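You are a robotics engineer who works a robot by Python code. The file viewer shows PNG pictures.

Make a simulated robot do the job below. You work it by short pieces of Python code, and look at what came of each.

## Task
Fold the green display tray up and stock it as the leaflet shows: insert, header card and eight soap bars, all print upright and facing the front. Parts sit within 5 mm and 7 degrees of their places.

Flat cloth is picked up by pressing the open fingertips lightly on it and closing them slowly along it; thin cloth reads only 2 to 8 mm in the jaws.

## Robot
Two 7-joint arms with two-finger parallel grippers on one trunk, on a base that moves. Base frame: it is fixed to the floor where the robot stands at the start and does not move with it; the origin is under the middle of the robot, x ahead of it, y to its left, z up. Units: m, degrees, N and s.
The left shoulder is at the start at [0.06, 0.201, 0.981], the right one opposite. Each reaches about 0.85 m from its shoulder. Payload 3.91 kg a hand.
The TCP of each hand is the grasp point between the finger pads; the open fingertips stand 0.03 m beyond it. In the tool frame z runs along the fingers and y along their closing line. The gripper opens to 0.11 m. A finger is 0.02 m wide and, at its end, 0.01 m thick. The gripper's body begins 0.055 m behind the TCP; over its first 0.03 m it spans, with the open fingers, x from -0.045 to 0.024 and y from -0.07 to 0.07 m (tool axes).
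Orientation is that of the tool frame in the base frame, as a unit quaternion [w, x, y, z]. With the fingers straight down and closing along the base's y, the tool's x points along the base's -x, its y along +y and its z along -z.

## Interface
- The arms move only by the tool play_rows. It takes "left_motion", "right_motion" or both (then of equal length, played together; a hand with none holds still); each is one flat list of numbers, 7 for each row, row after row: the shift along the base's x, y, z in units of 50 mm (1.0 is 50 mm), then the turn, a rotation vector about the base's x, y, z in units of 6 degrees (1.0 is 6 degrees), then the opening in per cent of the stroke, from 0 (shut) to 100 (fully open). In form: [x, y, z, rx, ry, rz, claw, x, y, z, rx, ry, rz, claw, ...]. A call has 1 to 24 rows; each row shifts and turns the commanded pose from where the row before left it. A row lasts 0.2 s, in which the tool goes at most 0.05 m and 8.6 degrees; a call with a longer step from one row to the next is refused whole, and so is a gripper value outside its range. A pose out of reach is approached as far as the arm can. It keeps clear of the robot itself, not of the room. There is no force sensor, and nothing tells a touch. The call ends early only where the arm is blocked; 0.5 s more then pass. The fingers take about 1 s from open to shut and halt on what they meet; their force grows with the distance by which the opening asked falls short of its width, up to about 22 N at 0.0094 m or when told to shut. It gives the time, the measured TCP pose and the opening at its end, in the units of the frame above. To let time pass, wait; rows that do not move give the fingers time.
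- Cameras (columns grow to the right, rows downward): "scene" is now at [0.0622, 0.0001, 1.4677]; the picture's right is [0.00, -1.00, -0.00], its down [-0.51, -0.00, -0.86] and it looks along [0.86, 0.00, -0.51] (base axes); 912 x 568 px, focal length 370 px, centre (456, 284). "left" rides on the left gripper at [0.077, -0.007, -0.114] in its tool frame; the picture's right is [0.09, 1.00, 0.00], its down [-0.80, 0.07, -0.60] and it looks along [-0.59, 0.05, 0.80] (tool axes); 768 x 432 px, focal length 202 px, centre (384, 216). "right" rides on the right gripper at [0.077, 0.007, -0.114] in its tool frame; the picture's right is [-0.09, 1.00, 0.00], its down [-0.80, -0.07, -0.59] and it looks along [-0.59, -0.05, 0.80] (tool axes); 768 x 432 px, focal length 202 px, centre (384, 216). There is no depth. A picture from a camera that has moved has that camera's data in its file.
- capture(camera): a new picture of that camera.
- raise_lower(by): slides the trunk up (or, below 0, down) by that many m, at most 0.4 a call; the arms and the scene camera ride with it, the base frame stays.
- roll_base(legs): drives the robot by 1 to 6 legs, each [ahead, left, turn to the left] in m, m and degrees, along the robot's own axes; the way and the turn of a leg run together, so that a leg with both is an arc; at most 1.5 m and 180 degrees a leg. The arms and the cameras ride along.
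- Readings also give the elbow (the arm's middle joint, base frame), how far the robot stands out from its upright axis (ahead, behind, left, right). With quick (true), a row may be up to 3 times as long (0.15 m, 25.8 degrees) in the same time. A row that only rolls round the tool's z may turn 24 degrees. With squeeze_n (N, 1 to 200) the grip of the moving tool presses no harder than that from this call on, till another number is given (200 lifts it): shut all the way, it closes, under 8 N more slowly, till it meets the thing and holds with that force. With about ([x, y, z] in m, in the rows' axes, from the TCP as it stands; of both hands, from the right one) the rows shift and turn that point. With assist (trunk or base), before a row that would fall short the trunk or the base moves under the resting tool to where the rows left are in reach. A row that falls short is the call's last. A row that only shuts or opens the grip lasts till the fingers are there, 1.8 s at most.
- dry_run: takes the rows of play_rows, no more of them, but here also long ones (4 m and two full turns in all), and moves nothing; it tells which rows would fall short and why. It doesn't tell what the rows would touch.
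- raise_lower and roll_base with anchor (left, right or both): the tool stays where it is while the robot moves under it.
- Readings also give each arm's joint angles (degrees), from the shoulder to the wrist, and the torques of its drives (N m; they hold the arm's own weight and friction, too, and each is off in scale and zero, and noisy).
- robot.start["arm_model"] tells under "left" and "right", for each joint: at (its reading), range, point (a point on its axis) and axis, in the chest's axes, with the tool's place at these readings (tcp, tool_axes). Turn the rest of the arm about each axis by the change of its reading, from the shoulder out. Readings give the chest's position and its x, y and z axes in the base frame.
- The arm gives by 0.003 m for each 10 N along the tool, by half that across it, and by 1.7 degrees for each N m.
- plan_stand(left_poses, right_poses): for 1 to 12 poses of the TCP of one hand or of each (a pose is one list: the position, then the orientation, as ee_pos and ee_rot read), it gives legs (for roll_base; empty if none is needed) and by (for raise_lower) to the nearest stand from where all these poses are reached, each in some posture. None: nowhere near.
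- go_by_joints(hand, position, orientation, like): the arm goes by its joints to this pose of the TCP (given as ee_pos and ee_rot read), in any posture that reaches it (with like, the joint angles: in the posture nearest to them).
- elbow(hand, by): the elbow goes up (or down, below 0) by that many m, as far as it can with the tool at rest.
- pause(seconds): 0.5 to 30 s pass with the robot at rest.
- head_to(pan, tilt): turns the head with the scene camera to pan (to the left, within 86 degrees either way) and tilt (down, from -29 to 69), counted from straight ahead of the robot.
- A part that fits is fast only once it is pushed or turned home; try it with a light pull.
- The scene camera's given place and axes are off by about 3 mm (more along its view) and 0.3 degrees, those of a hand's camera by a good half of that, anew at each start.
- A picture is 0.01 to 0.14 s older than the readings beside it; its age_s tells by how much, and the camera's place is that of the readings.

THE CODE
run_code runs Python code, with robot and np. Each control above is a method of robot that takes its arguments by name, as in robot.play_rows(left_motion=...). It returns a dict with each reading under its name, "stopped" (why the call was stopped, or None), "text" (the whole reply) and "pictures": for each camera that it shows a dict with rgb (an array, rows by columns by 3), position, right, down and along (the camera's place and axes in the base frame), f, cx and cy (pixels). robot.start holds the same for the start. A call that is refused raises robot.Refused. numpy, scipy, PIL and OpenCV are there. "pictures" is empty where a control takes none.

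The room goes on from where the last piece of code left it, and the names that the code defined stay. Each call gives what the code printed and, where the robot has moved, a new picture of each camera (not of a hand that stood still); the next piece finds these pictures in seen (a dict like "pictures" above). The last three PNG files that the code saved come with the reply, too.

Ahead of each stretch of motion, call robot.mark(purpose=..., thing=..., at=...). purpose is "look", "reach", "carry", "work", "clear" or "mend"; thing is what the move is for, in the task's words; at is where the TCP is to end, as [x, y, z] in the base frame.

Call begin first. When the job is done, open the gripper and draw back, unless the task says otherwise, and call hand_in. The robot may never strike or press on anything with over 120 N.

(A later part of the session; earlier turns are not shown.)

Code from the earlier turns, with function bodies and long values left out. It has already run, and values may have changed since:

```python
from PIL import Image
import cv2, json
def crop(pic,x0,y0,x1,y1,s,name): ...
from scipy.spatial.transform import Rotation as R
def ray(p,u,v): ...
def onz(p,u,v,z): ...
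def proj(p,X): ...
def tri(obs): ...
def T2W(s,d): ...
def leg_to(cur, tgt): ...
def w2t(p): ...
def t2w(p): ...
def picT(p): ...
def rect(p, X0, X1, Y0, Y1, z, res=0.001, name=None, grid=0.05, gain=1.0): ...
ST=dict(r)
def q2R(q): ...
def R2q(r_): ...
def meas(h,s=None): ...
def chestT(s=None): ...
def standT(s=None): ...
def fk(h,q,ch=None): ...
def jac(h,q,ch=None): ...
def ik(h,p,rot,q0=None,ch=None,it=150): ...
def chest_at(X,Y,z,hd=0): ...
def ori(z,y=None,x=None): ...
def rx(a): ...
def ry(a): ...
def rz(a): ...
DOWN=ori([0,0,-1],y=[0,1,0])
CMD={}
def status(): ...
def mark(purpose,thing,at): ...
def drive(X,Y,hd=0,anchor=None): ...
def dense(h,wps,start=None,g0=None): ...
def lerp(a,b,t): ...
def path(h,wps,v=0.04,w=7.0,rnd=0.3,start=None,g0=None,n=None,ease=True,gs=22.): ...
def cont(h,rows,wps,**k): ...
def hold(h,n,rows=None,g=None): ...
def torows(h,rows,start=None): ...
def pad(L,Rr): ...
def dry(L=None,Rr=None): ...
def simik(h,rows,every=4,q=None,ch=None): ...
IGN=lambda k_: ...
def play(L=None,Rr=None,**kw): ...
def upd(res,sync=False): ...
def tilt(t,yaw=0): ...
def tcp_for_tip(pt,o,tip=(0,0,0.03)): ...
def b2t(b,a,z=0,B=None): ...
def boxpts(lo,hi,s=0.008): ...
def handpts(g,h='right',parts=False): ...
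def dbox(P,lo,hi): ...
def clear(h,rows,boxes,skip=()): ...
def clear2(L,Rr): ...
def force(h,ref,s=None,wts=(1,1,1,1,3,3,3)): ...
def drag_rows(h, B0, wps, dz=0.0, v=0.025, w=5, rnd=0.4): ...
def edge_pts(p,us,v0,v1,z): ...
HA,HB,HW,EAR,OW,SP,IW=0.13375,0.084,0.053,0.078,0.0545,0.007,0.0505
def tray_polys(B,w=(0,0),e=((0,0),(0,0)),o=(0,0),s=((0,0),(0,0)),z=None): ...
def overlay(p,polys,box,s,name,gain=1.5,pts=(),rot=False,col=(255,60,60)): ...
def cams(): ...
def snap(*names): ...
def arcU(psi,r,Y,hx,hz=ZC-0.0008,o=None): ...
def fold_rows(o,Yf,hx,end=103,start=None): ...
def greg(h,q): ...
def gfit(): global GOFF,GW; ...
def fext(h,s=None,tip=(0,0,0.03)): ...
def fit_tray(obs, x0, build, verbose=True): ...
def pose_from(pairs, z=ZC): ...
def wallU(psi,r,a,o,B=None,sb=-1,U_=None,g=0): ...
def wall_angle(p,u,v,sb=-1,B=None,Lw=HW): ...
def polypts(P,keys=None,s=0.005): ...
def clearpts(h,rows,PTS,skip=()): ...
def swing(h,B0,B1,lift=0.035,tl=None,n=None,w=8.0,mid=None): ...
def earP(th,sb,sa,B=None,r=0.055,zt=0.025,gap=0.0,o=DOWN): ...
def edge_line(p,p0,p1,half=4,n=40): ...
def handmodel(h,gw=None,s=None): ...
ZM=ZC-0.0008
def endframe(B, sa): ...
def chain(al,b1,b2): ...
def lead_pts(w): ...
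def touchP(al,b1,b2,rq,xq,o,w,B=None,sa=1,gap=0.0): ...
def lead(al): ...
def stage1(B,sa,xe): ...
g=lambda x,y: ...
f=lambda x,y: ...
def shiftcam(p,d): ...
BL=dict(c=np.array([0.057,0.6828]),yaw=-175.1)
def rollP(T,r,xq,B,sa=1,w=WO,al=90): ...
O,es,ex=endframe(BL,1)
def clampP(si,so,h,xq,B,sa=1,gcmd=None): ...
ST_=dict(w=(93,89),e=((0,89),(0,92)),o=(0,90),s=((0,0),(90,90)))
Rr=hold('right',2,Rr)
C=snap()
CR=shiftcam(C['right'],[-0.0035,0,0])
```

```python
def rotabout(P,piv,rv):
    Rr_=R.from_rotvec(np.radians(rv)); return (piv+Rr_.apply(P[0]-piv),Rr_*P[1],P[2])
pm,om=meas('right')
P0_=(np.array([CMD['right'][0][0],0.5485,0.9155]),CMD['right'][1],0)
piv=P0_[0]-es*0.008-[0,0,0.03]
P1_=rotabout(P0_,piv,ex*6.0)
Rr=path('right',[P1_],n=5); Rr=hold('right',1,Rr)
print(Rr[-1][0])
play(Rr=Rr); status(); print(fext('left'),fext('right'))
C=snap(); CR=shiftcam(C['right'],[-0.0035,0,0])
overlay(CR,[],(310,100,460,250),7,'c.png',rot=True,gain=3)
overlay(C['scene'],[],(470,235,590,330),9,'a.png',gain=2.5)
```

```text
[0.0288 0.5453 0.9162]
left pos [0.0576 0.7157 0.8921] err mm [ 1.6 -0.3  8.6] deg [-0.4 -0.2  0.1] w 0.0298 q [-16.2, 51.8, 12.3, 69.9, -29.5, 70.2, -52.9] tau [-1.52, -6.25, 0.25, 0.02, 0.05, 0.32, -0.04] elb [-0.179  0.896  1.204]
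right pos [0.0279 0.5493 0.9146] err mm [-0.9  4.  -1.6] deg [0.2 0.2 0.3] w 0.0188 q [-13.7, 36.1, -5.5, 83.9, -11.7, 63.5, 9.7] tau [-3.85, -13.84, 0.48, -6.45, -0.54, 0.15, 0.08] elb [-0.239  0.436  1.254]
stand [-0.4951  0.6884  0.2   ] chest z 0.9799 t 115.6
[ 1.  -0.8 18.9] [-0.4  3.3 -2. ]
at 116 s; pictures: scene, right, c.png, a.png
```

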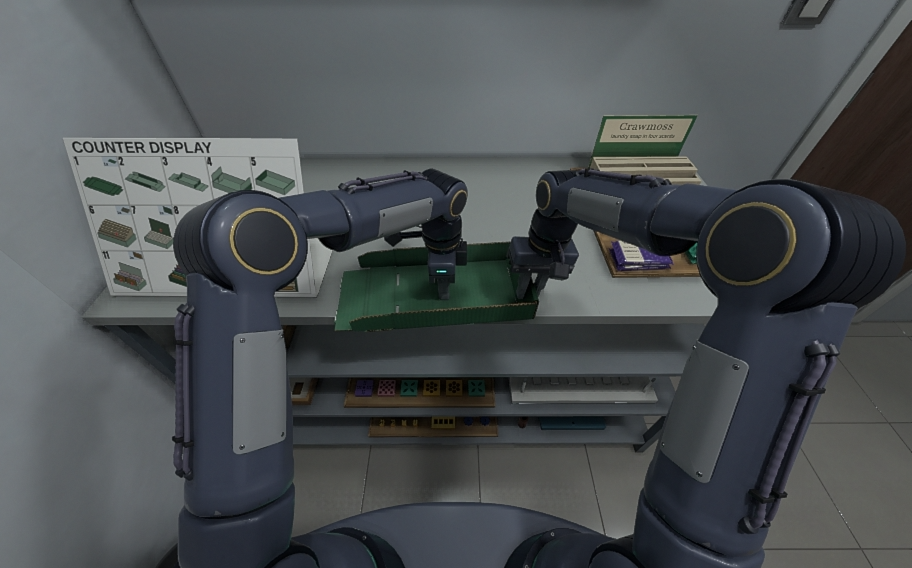

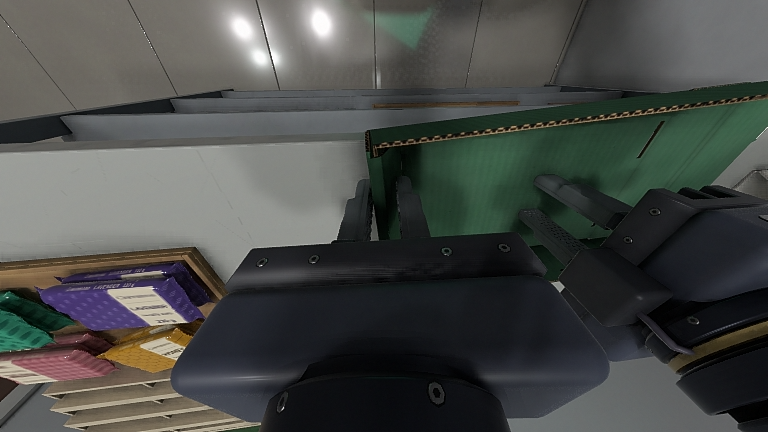

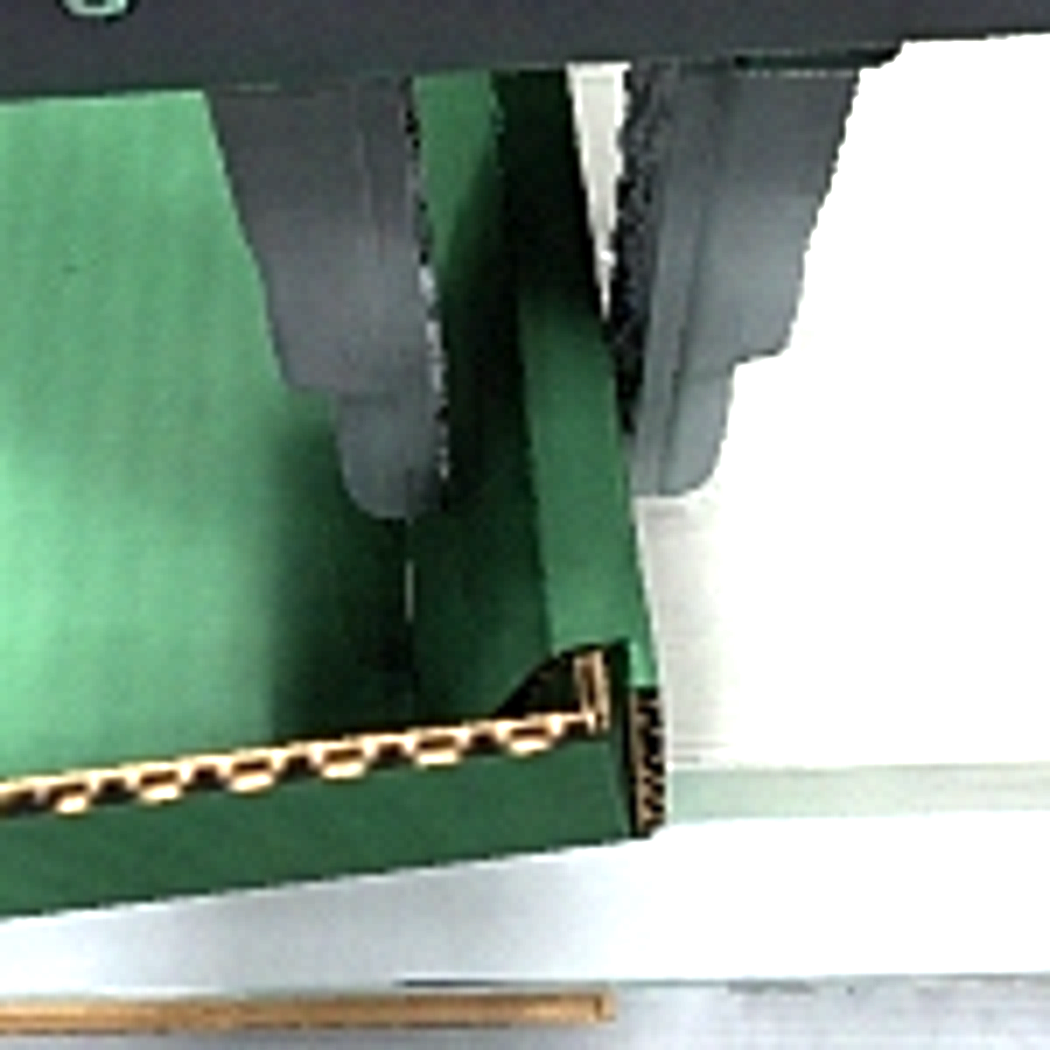

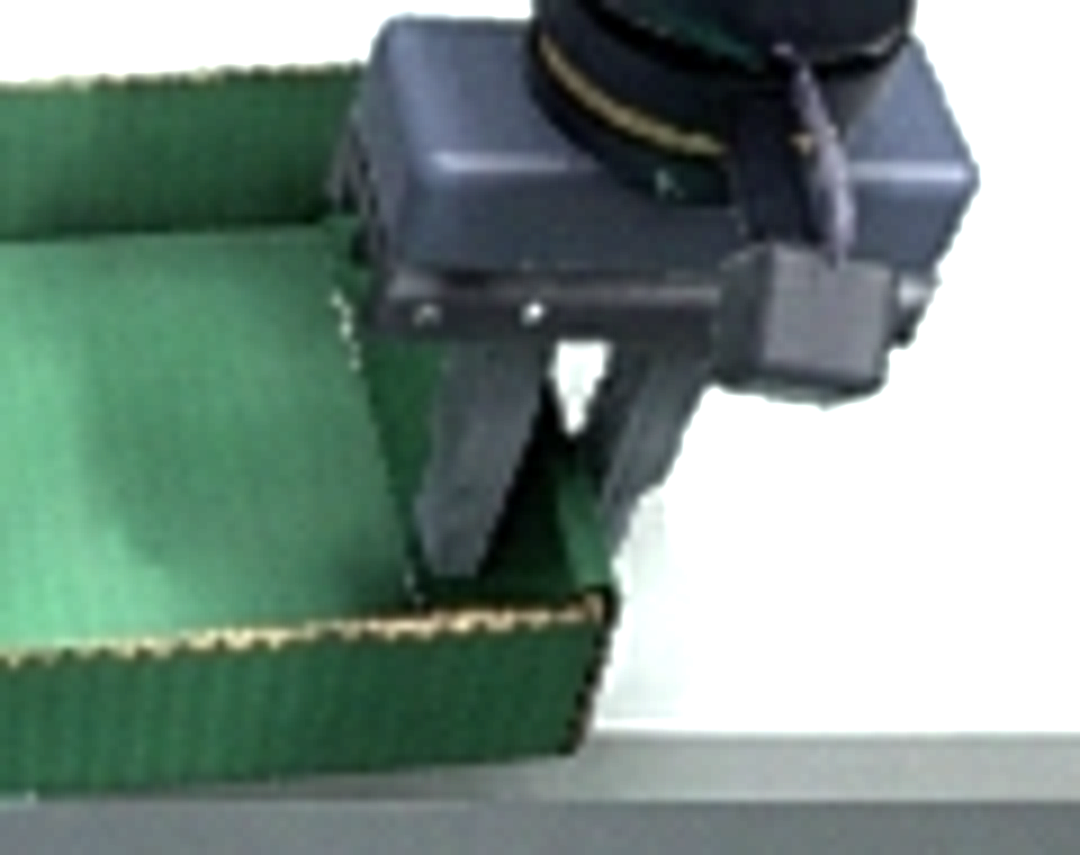

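```python
fr=lambda x,y:(460-x/7,250-y/7); fs=lambda x,y:(470+x/9,235+y/9)
def loc(X): d=np.array(X)-O; return (np.array([d@ex,d@es,d[2]])*1000).round(1)
for nm,p,ff,pts in (('R',CR,fr,dict(cornerbase=((662,830),0),tab=((409,590),0.001),edge=((415,690),0.001),spine_in=((553,655),0.055),spine_out=((655,685),0.055),ear_in=((578,660),0.051),ear_out=((602,660),0.051))),
               ('S',C['scene'],fs,dict(cornerbase=((582,745),0),tabfar=((345,328),0.001),tabnear=((412,588),0.001),edge=((385,470),0.001),spine_in=((577,580),0.055),spine_out=((620,595),0.055)))):
    for k,(xy,h) in pts.items(): print(nm,k,loc(onz(p,*ff(*xy),ZM+h)),loc(onz(p,*ff(*xy),ZM+h+0.01)))
pm,om=meas('right'); w_=ST['right_grip_width']/2
print('tips',loc(pm+om.apply([0,w_,0.03])),loc(pm+om.apply([0,-w_,0.03])))
ims=[picT(robot.capture(camera='right')['pictures']['right'])['rgb'].astype(float) for i in range(8)]
avg=np.mean(ims,0)
def show(avg,box,s,name,gain=3,rot=True,gamma=0.7):
    x0,y0,x1,y1=box; a=np.clip((avg[y0:y1,x0:x1]/255*gain),0,1)**gamma*255
    a=cv2.resize(a.astype(np.float32),None,fx=s,fy=s,interpolation=cv2.INTER_CUBIC).clip(0,255).astype(np.uint8)
    Image.fromarray(a[::-1,::-1] if rot else a).save(name)
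show(avg,(355,120,425,200),13,'a.png',gain=3)
def avgpic(k,n=8):
    ps=[picT(robot.capture(camera=k)['pictures'][k]) for i in range(n)]; q=dict(ps[0]); q['rgb']=np.mean([p['rgb'].astype(float) for p in ps],0); return q
SA=avgpic('scene'); show(SA['rgb'],(495,250,550,325),14,'b.png',gain=2.2,rot=False)
```

```text
R cornerbase [-83.1  -3.6   0. ] [-85.5  -3.6  10. ]
R tab [-51.9  23.8   1. ] [-56.1  22.1  11. ]
R edge [-64.5  23.4   1. ] [-68.   21.8  11. ]
R spine_in [-81.7   3.2  55. ] [-85.3   2.6  65. ]
R spine_out [-85.1  -4.6  55. ] [-88.3  -4.5  65. ]
R ear_in [-80.9   1.4  51. ] [-84.4   1.   61. ]
R ear_out [-81.1  -0.5  51. ] [-84.7  -0.8  61. ]
S cornerbase [-81.2  -3.    0. ] [-88.4   0.3  10. ]
S tabfar [45.3 26.   1. ] [35.9 28.8 11. ]
S tabnear [-35.8  25.5   1. ] [-43.8  28.2  11. ]
S edge [-0.4 24.9  1. ] [-9.1 27.7 11. ]
S spine_in [-79.7   6.5  55. ] [-87.7  10.   65. ]
S spine_out [-84.3  -1.3  55. ] [-92.2   2.3  65. ]
tips [-40.5  17.1  23.1] [-40.4  -1.6  21.1]
at 116 s; pictures: a.png, b.png
```

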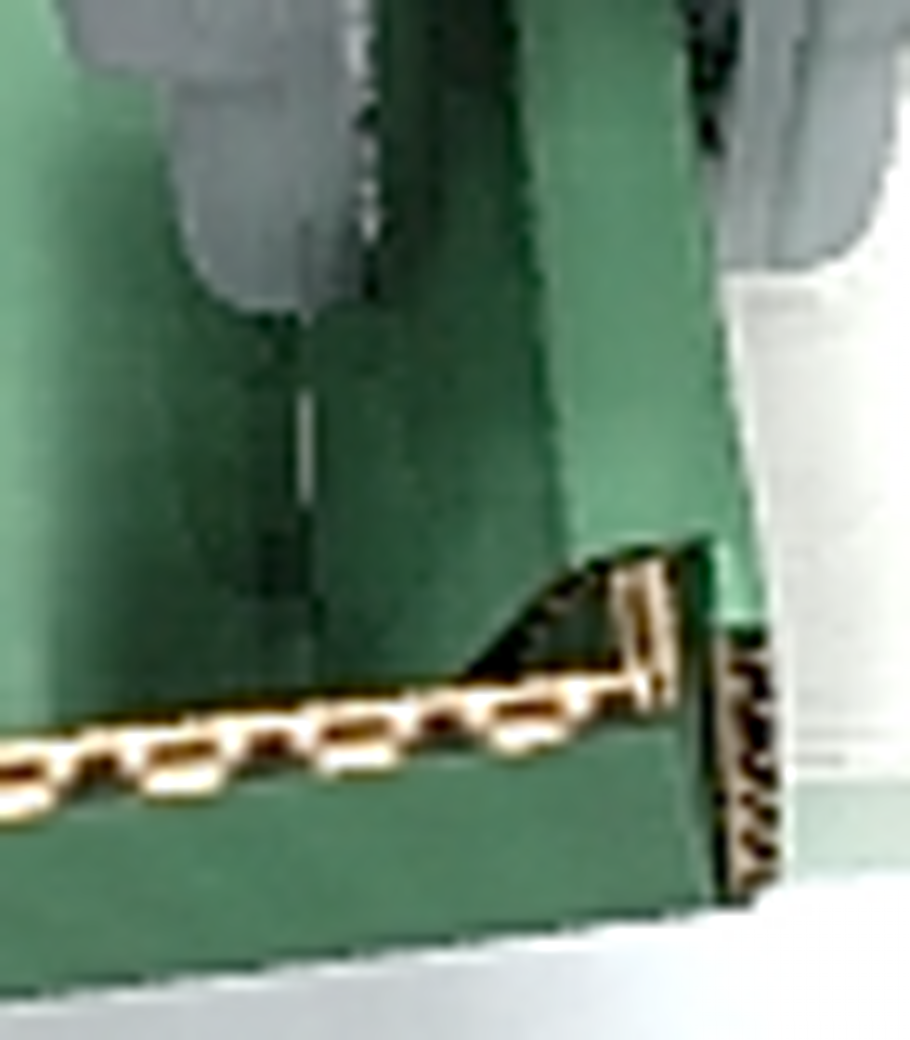

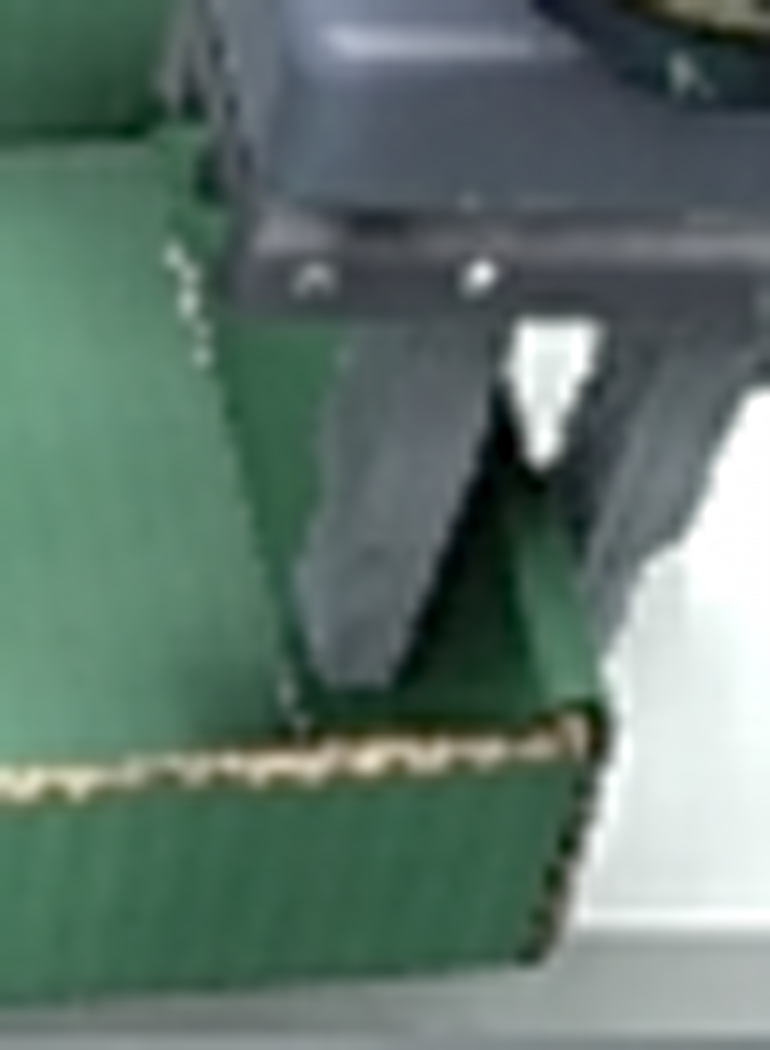

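```python
def tipP(si,h,gap,th,xq,B,sa=1,gcmd=None):
    # inner fingertip's pad edge at (si,h); th>0: top of the hand leans into the tray
    O,es,ex=endframe(B,sa); o=R.from_rotvec(-ex*np.radians(th))*tilt(0,B['yaw']+(180 if sa==1 else 0))
    return (O+es*si+[0,0,h]+ex*xq-o.apply([0,gap/2,0.03]),o,gap/0.11*100 if gcmd is None else gcmd)
mark('mend','green display tray',tipP(0.004,0.012,0.012,6,-0.041,BL)[0])
pm,om=meas('right')
play(Rr=[(CMD['right'][0]+[0,0.003,-0.001],CMD['right'][1],35.5)]*2)
Rr=path('right',[tipP(0.030,0.013,0.039,6,-0.041,BL)],n=4)
Rr=cont('right',Rr,[tipP(0.0225,0.009,0.031,6,-0.041,BL)],n=3)
Rr=hold('right',1,Rr)
print([(r_[0].round(4).tolist(),round(r_[2])) for r_ in Rr]); clear2(None,Rr)
play(Rr=Rr); status(); print(fext('left'),fext('right'))
pm,om=meas('right'); w_=ST['right_grip_width']/2
print('tips',loc(pm+om.apply([0,w_,0.03])),loc(pm+om.apply([0,-w_,0.03])))
C=snap('right','scene'); show(C['right']['rgb'].astype(float),(335,120,435,220),10,'a.png',gain=3)
show(C['scene']['rgb'].astype(float),(485,250,555,325),13,'b.png',gain=2.2,rot=False)
```

```text
[([0.0284, 0.55, 0.9139], 35), ([0.0276, 0.5534, 0.9114], 35), ([0.0269, 0.5568, 0.9088], 35), ([0.0265, 0.5585, 0.9076], 35), ([0.0266, 0.5576, 0.9065], 34), ([0.0267, 0.5559, 0.9043], 30), ([0.0268, 0.555, 0.9032], 28), ([0.0268, 0.555, 0.9032], 28)]
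hand-hand (0.0308, 3, array([-0.045,  0.006, -0.105]), array([-0.045,  0.07 , -0.085]))
left pos [0.0576 0.7157 0.8921] err mm [ 1.6 -0.3  8.6] deg [-0.4 -0.2  0.1] w 0.0298 q [-16.2, 51.8, 12.3, 69.8, -29.5, 70.2, -52.9] tau [-1.72, -6.0, 0.29, 0.12, 0.1, 0.28, -0.05] elb [-0.179  0.896  1.204]
right pos [0.0255 0.5554 0.9032] err mm [-1.3  0.4  0. ] deg [ 0.2 -0.2  0.1] w 0.031 q [-22.2, 39.4, -10.4, 84.6, -21.1, 63.8, 19.4] tau [-5.05, -11.47, 0.95, -6.07, -0.47, -0.16, 0.03] elb [-0.234  0.477  1.254]
stand [-0.4951  0.6884  0.2   ] chest z 0.9799 t 118.4
[ 1.  -0.4 19.2] [-1.8  0.4  1.8]
tips [-42.2  23.1   9.1] [-42.1  -7.7  12.2]
at 118 s; pictures: scene, right, a.png, b.png
```

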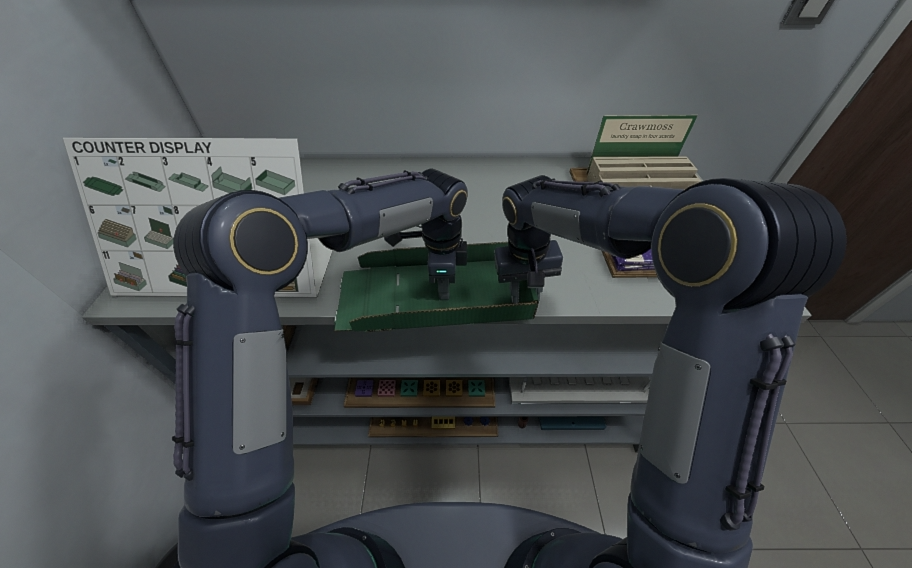

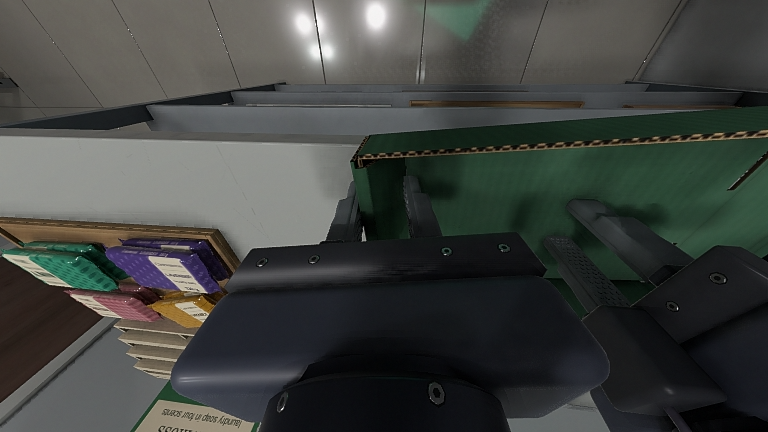

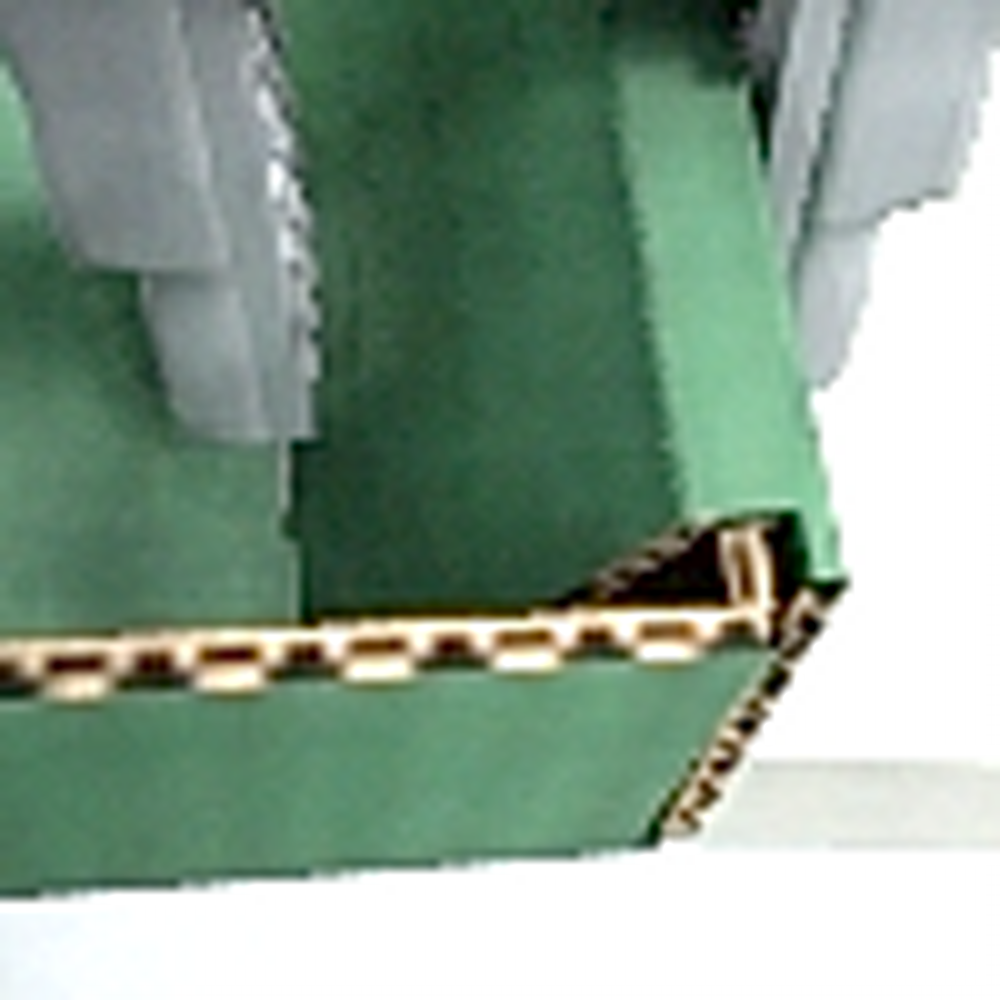

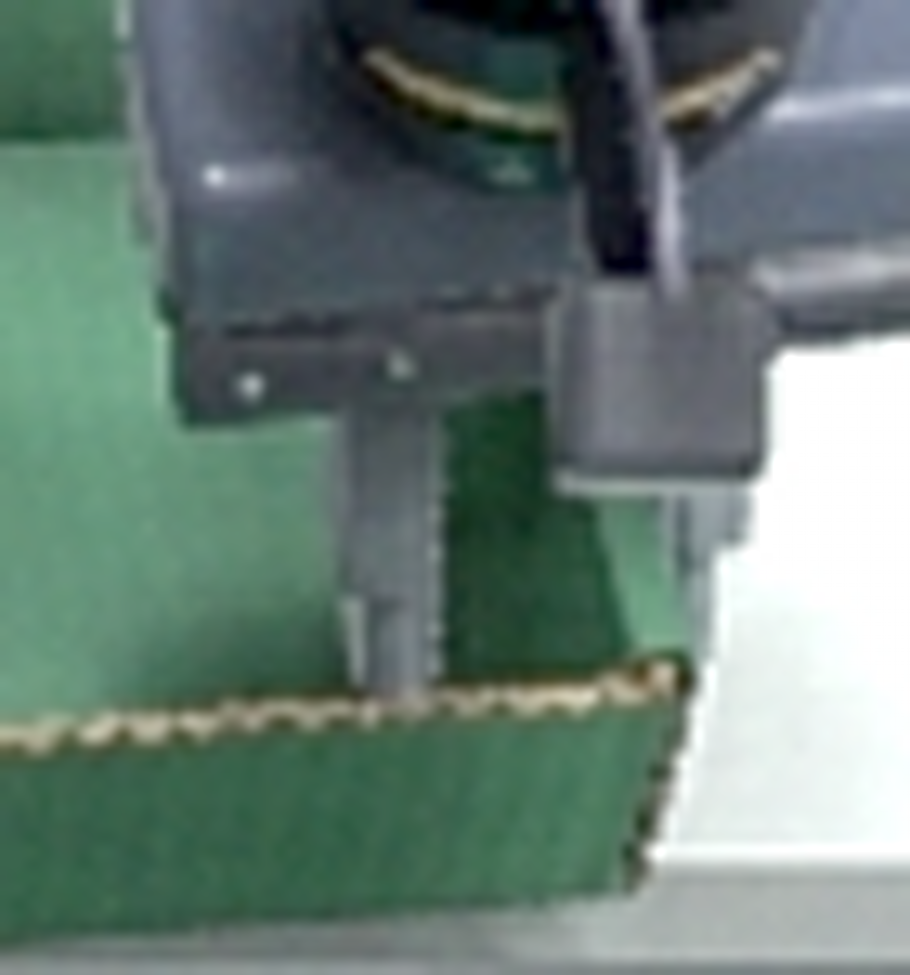

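```python
P=tipP(0.004,0.012,0.012,6,-0.041,BL,gcmd=0)
Rr=path('right',[P],n=5); Rr=hold('right',3,Rr)
print([(r_[0].round(4).tolist(),round(r_[2])) for r_ in Rr])
play(Rr=Rr); status(); print(fext('left'),fext('right'))
def tips():
    pm,om=meas('right'); w_=ST['right_grip_width']/2
    print('tips',loc(pm+om.apply([0,w_,0.03])),loc(pm+om.apply([0,-w_,0.03])))
tips()
C=snap('right','scene'); show(C['right']['rgb'].astype(float),(335,120,435,220),10,'a.png',gain=3)
show(C['scene']['rgb'].astype(float),(485,250,555,325),13,'b.png',gain=2.2,rot=False)
```

```text
[([0.0269, 0.5538, 0.9034], 25), ([0.0271, 0.5516, 0.9039], 18), ([0.0273, 0.5493, 0.9044], 11), ([0.0275, 0.5471, 0.9049], 4), ([0.0276, 0.546, 0.9052], 0), ([0.0276, 0.546, 0.9052], 0), ([0.0276, 0.546, 0.9052], 0), ([0.0276, 0.546, 0.9052], 0)]
left pos [0.0577 0.7159 0.8921] err mm [ 1.7 -0.1  8.6] deg [-0.4 -0.2  0.2] w 0.03 q [-16.2, 51.8, 12.3, 69.8, -29.4, 70.2, -52.9] tau [-1.83, -6.01, 0.39, 0.35, 0.07, 0.21, -0.04] elb [-0.179  0.896  1.204]
right pos [0.0261 0.547  0.9052] err mm [-1.5  1.1  0. ] deg [ 1.4 -0.   0.4] w 0.0109 q [-20.5, 38.5, -10.0, 84.5, -20.2, 63.9, 17.3] tau [-3.96, -12.63, 0.3, -6.24, -1.04, -0.02, 0.07] elb [-0.236  0.469  1.253]
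stand [-0.4951  0.6884  0.2   ] chest z 0.9799 t 120.3
[ 0.9 -0.2 19.4] [-2.   3.1  0.2]
tips [-42.3   5.4  12.2] [-42.2  -5.5  13. ]
at 120 s; pictures: scene, right, a.png, b.png
```

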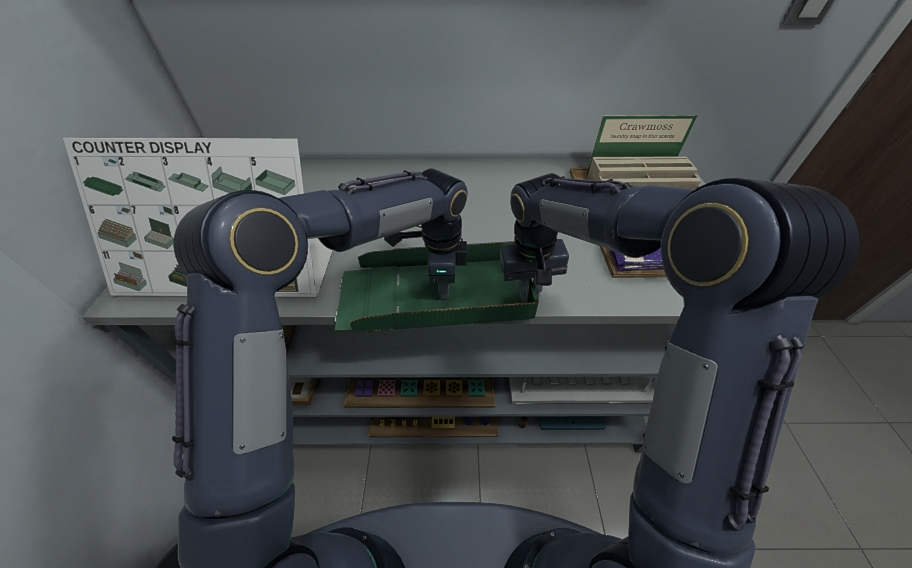

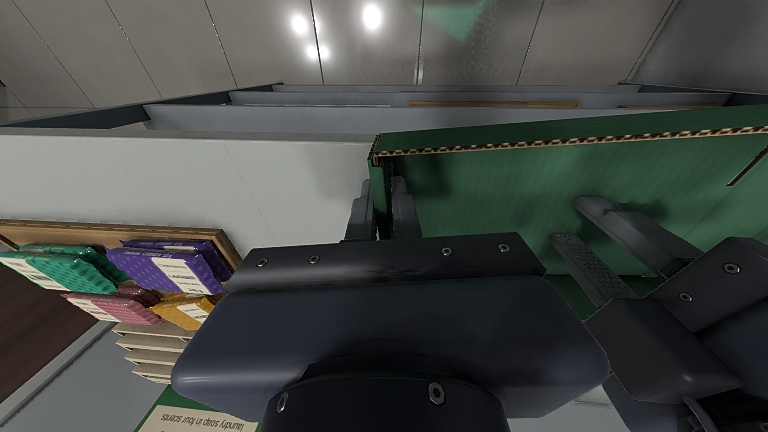

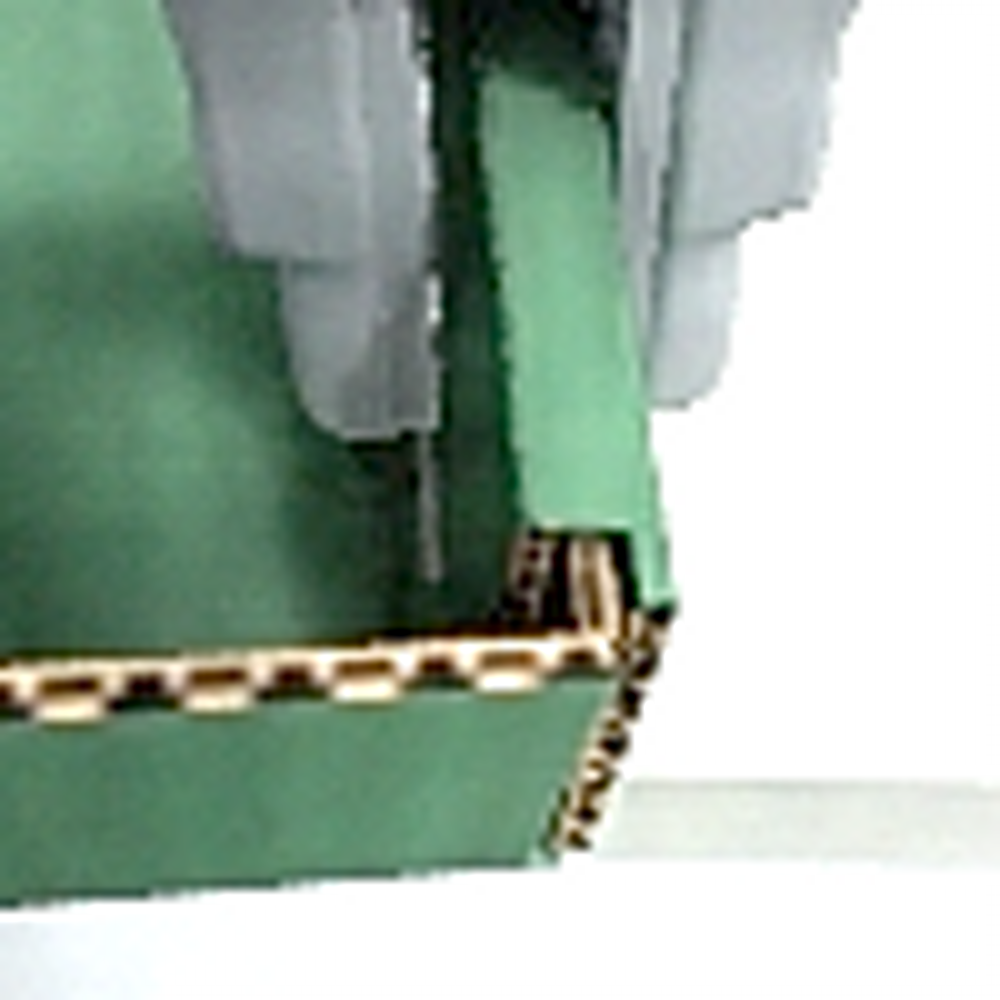

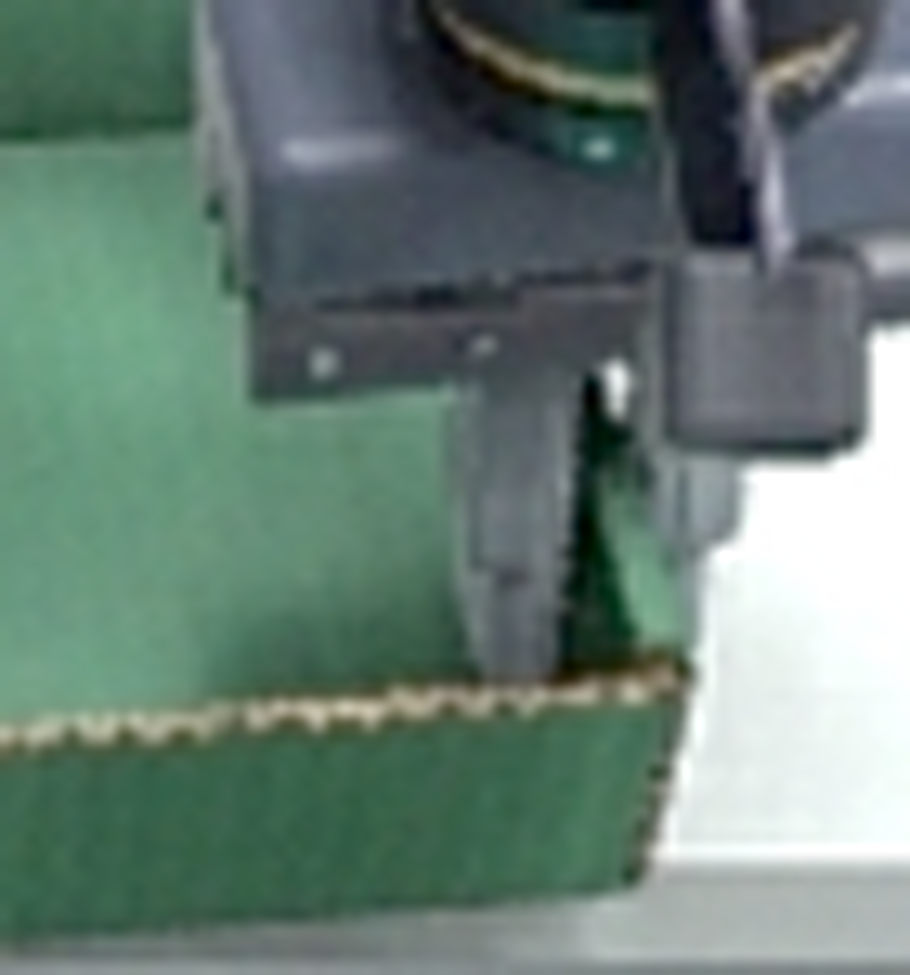

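```python
p,o=CMD['right']
Rr=[(p+[0,0,-0.001],o,4),(p+[0,0,-0.002],o,7),(p+[0,0,-0.002],o,9),(p+[0,0.001,-0.002],o,12),(p+[0,0.002,-0.002],o,16),(p+[0,0.003,-0.002],o,22),(p+[0,0.003,-0.002],o,22)]
mark('clear','green display tray',Rr[-1][0])
play(Rr=Rr); status(); print(fext('left'),fext('right')); tips()
C=snap('right','scene'); show(C['right']['rgb'].astype(float),(335,120,435,220),10,'a.png',gain=3)
show(C['scene']['rgb'].astype(float),(485,250,555,325),13,'b.png',gain=2.2,rot=False)
```

```text
left pos [0.0576 0.716  0.8921] err mm [ 1.6 -0.   8.6] deg [-0.4 -0.2  0.2] w 0.03 q [-16.2, 51.8, 12.3, 69.8, -29.5, 70.2, -52.9] tau [-1.82, -5.9, 0.44, -0.07, 0.06, 0.18, -0.04] elb [-0.179  0.896  1.204]
right pos [0.0266 0.5502 0.9022] err mm [-0.9  1.2 -1. ] deg [-0.3  0.1  0. ] w 0.0247 q [-21.6, 39.4, -10.6, 84.4, -21.2, 64.1, 18.8] tau [-5.55, -13.13, 1.41, -5.55, -0.1, 0.14, 0.05] elb [-0.235  0.478  1.253]
stand [-0.4951  0.6884  0.2   ] chest z 0.9799 t 122.6
[ 0.6 -0.1 19.4] [ 0.4 -0.3 -1.4]
tips [-41.7  14.4   8.3] [-41.7 -10.1  11. ]
at 123 s; pictures: scene, right, a.png, b.png
```

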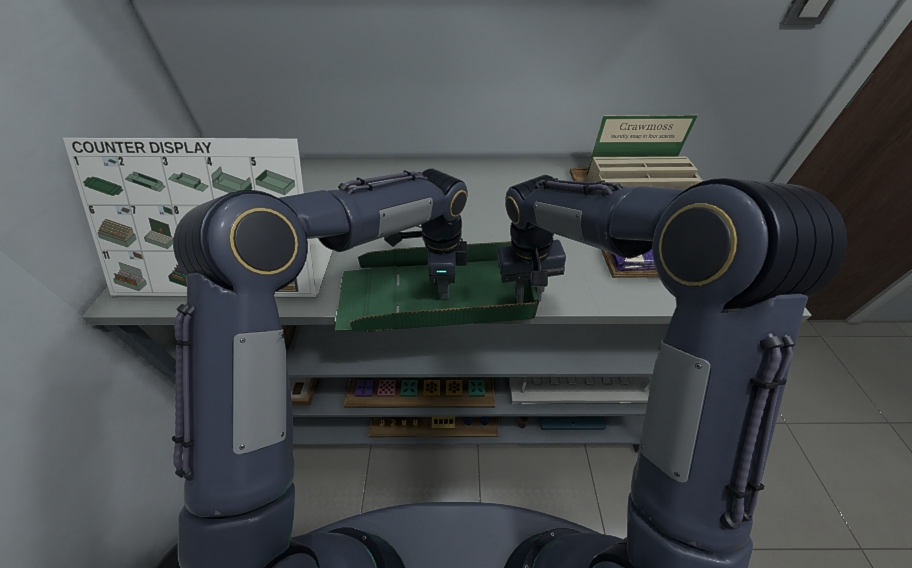

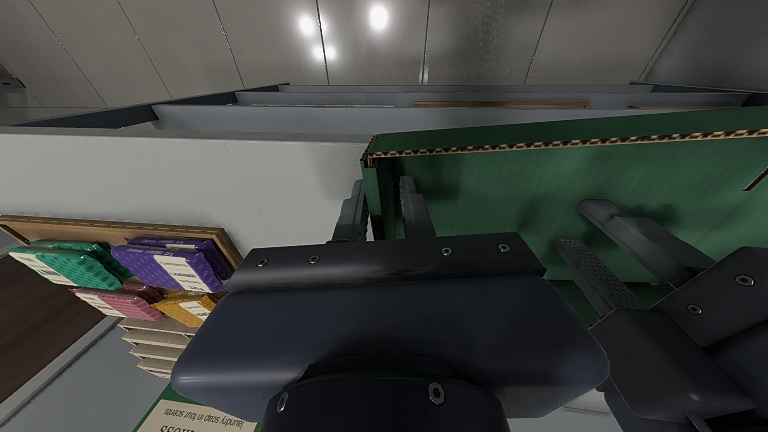

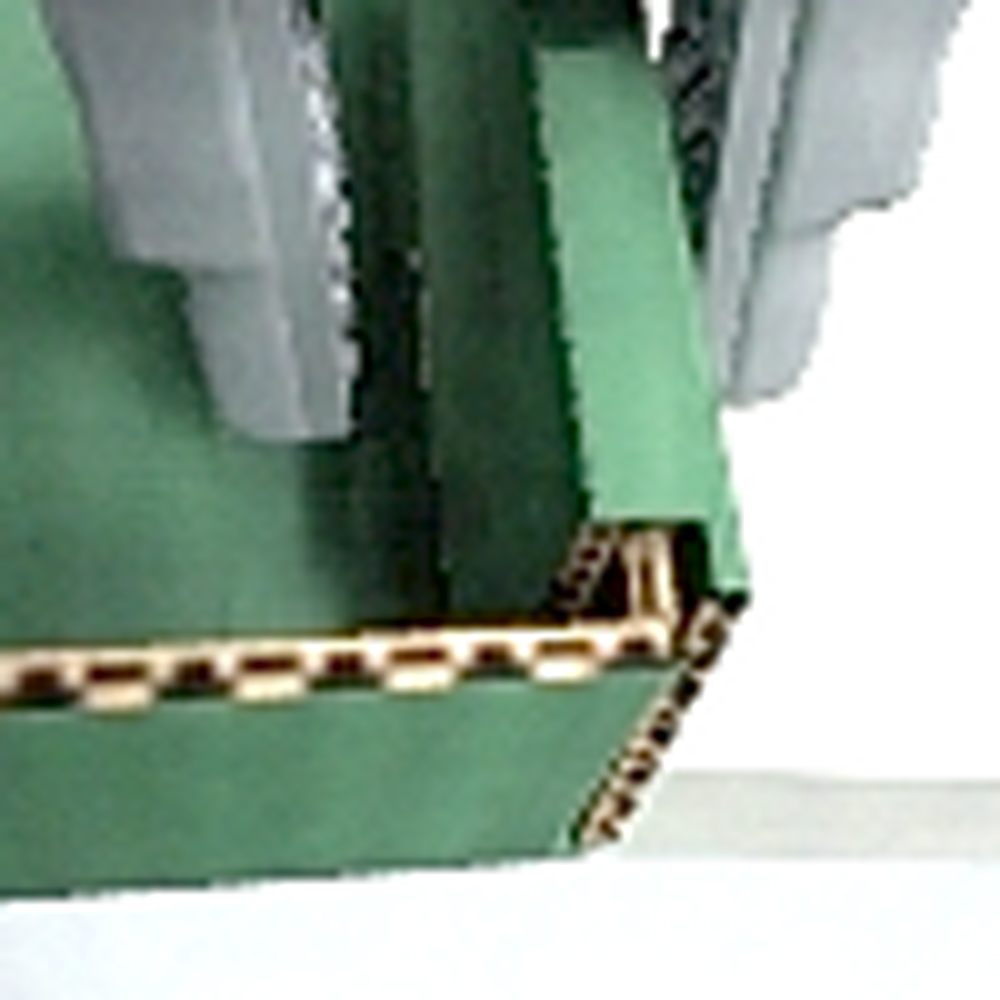

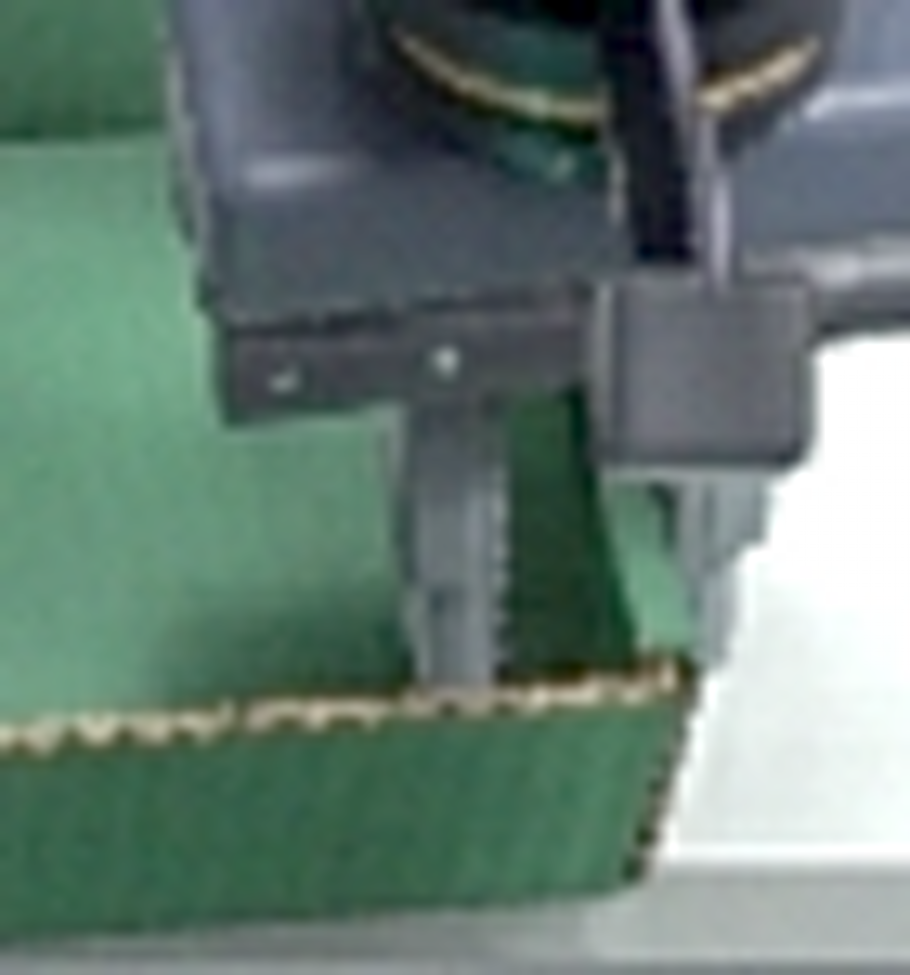

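```python
p,o=CMD['right']
Rr=path('right',[(p+o.apply([0,0,-0.06]),o,28),([-0.01,0.50,1.01],lerp((0,o,0),(0,DOWN,0),0.7)[1],10),([-0.05,0.45,1.03],DOWN,0)],v=0.03)
oP=rz(BL['yaw']+90)*DOWN
pP=b2t(-HB+0.002,0,0.002+0.022+0.03)
p0=meas('left')[0]
L=path('left',[([p0[0]+0.01,p0[1]-0.005,0.945],),(pP+[-0.012,0,0.052],oP,25),(pP+[0,0,0.03],oP,25),(pP,oP,25)],v=0.025)
L=hold('left',3)+L
clearpts('left',L,polypts(tray_polys(BL,w=(93,89)),['w'],0.003)); clear2(L,Rr); dry(L,Rr)
mark('reach','green display tray',pP)
play(L,Rr); status()
C=snap(); 
ST_=dict(w=(92,89),e=((0,89),(0,92)),o=(0,90),s=((0,0),(90,90)))
overlay(C['scene'],tray_polys(BL,**ST_),(320,220,620,350),4.6,'a.png')
SA=avgpic('scene',4); show(SA['rgb'],(485,235,555,325),12,'b.png',gain=2.2,rot=False)
RA=avgpic('right',4); show(RA['rgb'],(420,150,620,280),6,'c.png',gain=2.2)
```

```text
fing [44, 44, 44, 43, 42, 41, 27, 15, 19, 13, 13, 13]
{'fing': (np.float64(0.0127), 9), 'body': (np.float64(0.0233), 0), 'wrist': (np.float64(0.0937), 0), 'cam': (np.float64(0.0976), 0)}
hand-hand (0.0367, 1, array([-0.045,  0.   , -0.135]), array([-0.037,  0.07 , -0.085]))
dry 12 rows: every row is in reach
left pos [0.1387 0.6905 0.9144] err mm [-0.   0.7 -1.1] deg [-0.2  0.  -0.1] w 0.0273 q [-19.6, 67.9, 10.9, 34.7, -28.2, 87.0, -57.0] tau [-5.72, -18.68, 1.75, -5.43, 0.01, -0.08, -0.1] elb [-0.141  0.837  1.136]
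right pos [-0.0517  0.4496  1.0296] err mm [-1.7 -0.4 -0.4] deg [-0.3 -0.  -0.1] w 0.0002 q [-17.3, 14.1, -12.1, 90.0, -17.5, 78.6, 9.6] tau [-3.36, -7.02, 1.8, -6.67, -0.02, 0.03, 0.0] elb [-0.354  0.399  1.295]
stand [-0.4951  0.6884  0.2   ] chest z 0.9802 t 125.6
at 126 s; pictures: scene, right, left, a.png, b.png, c.png
```

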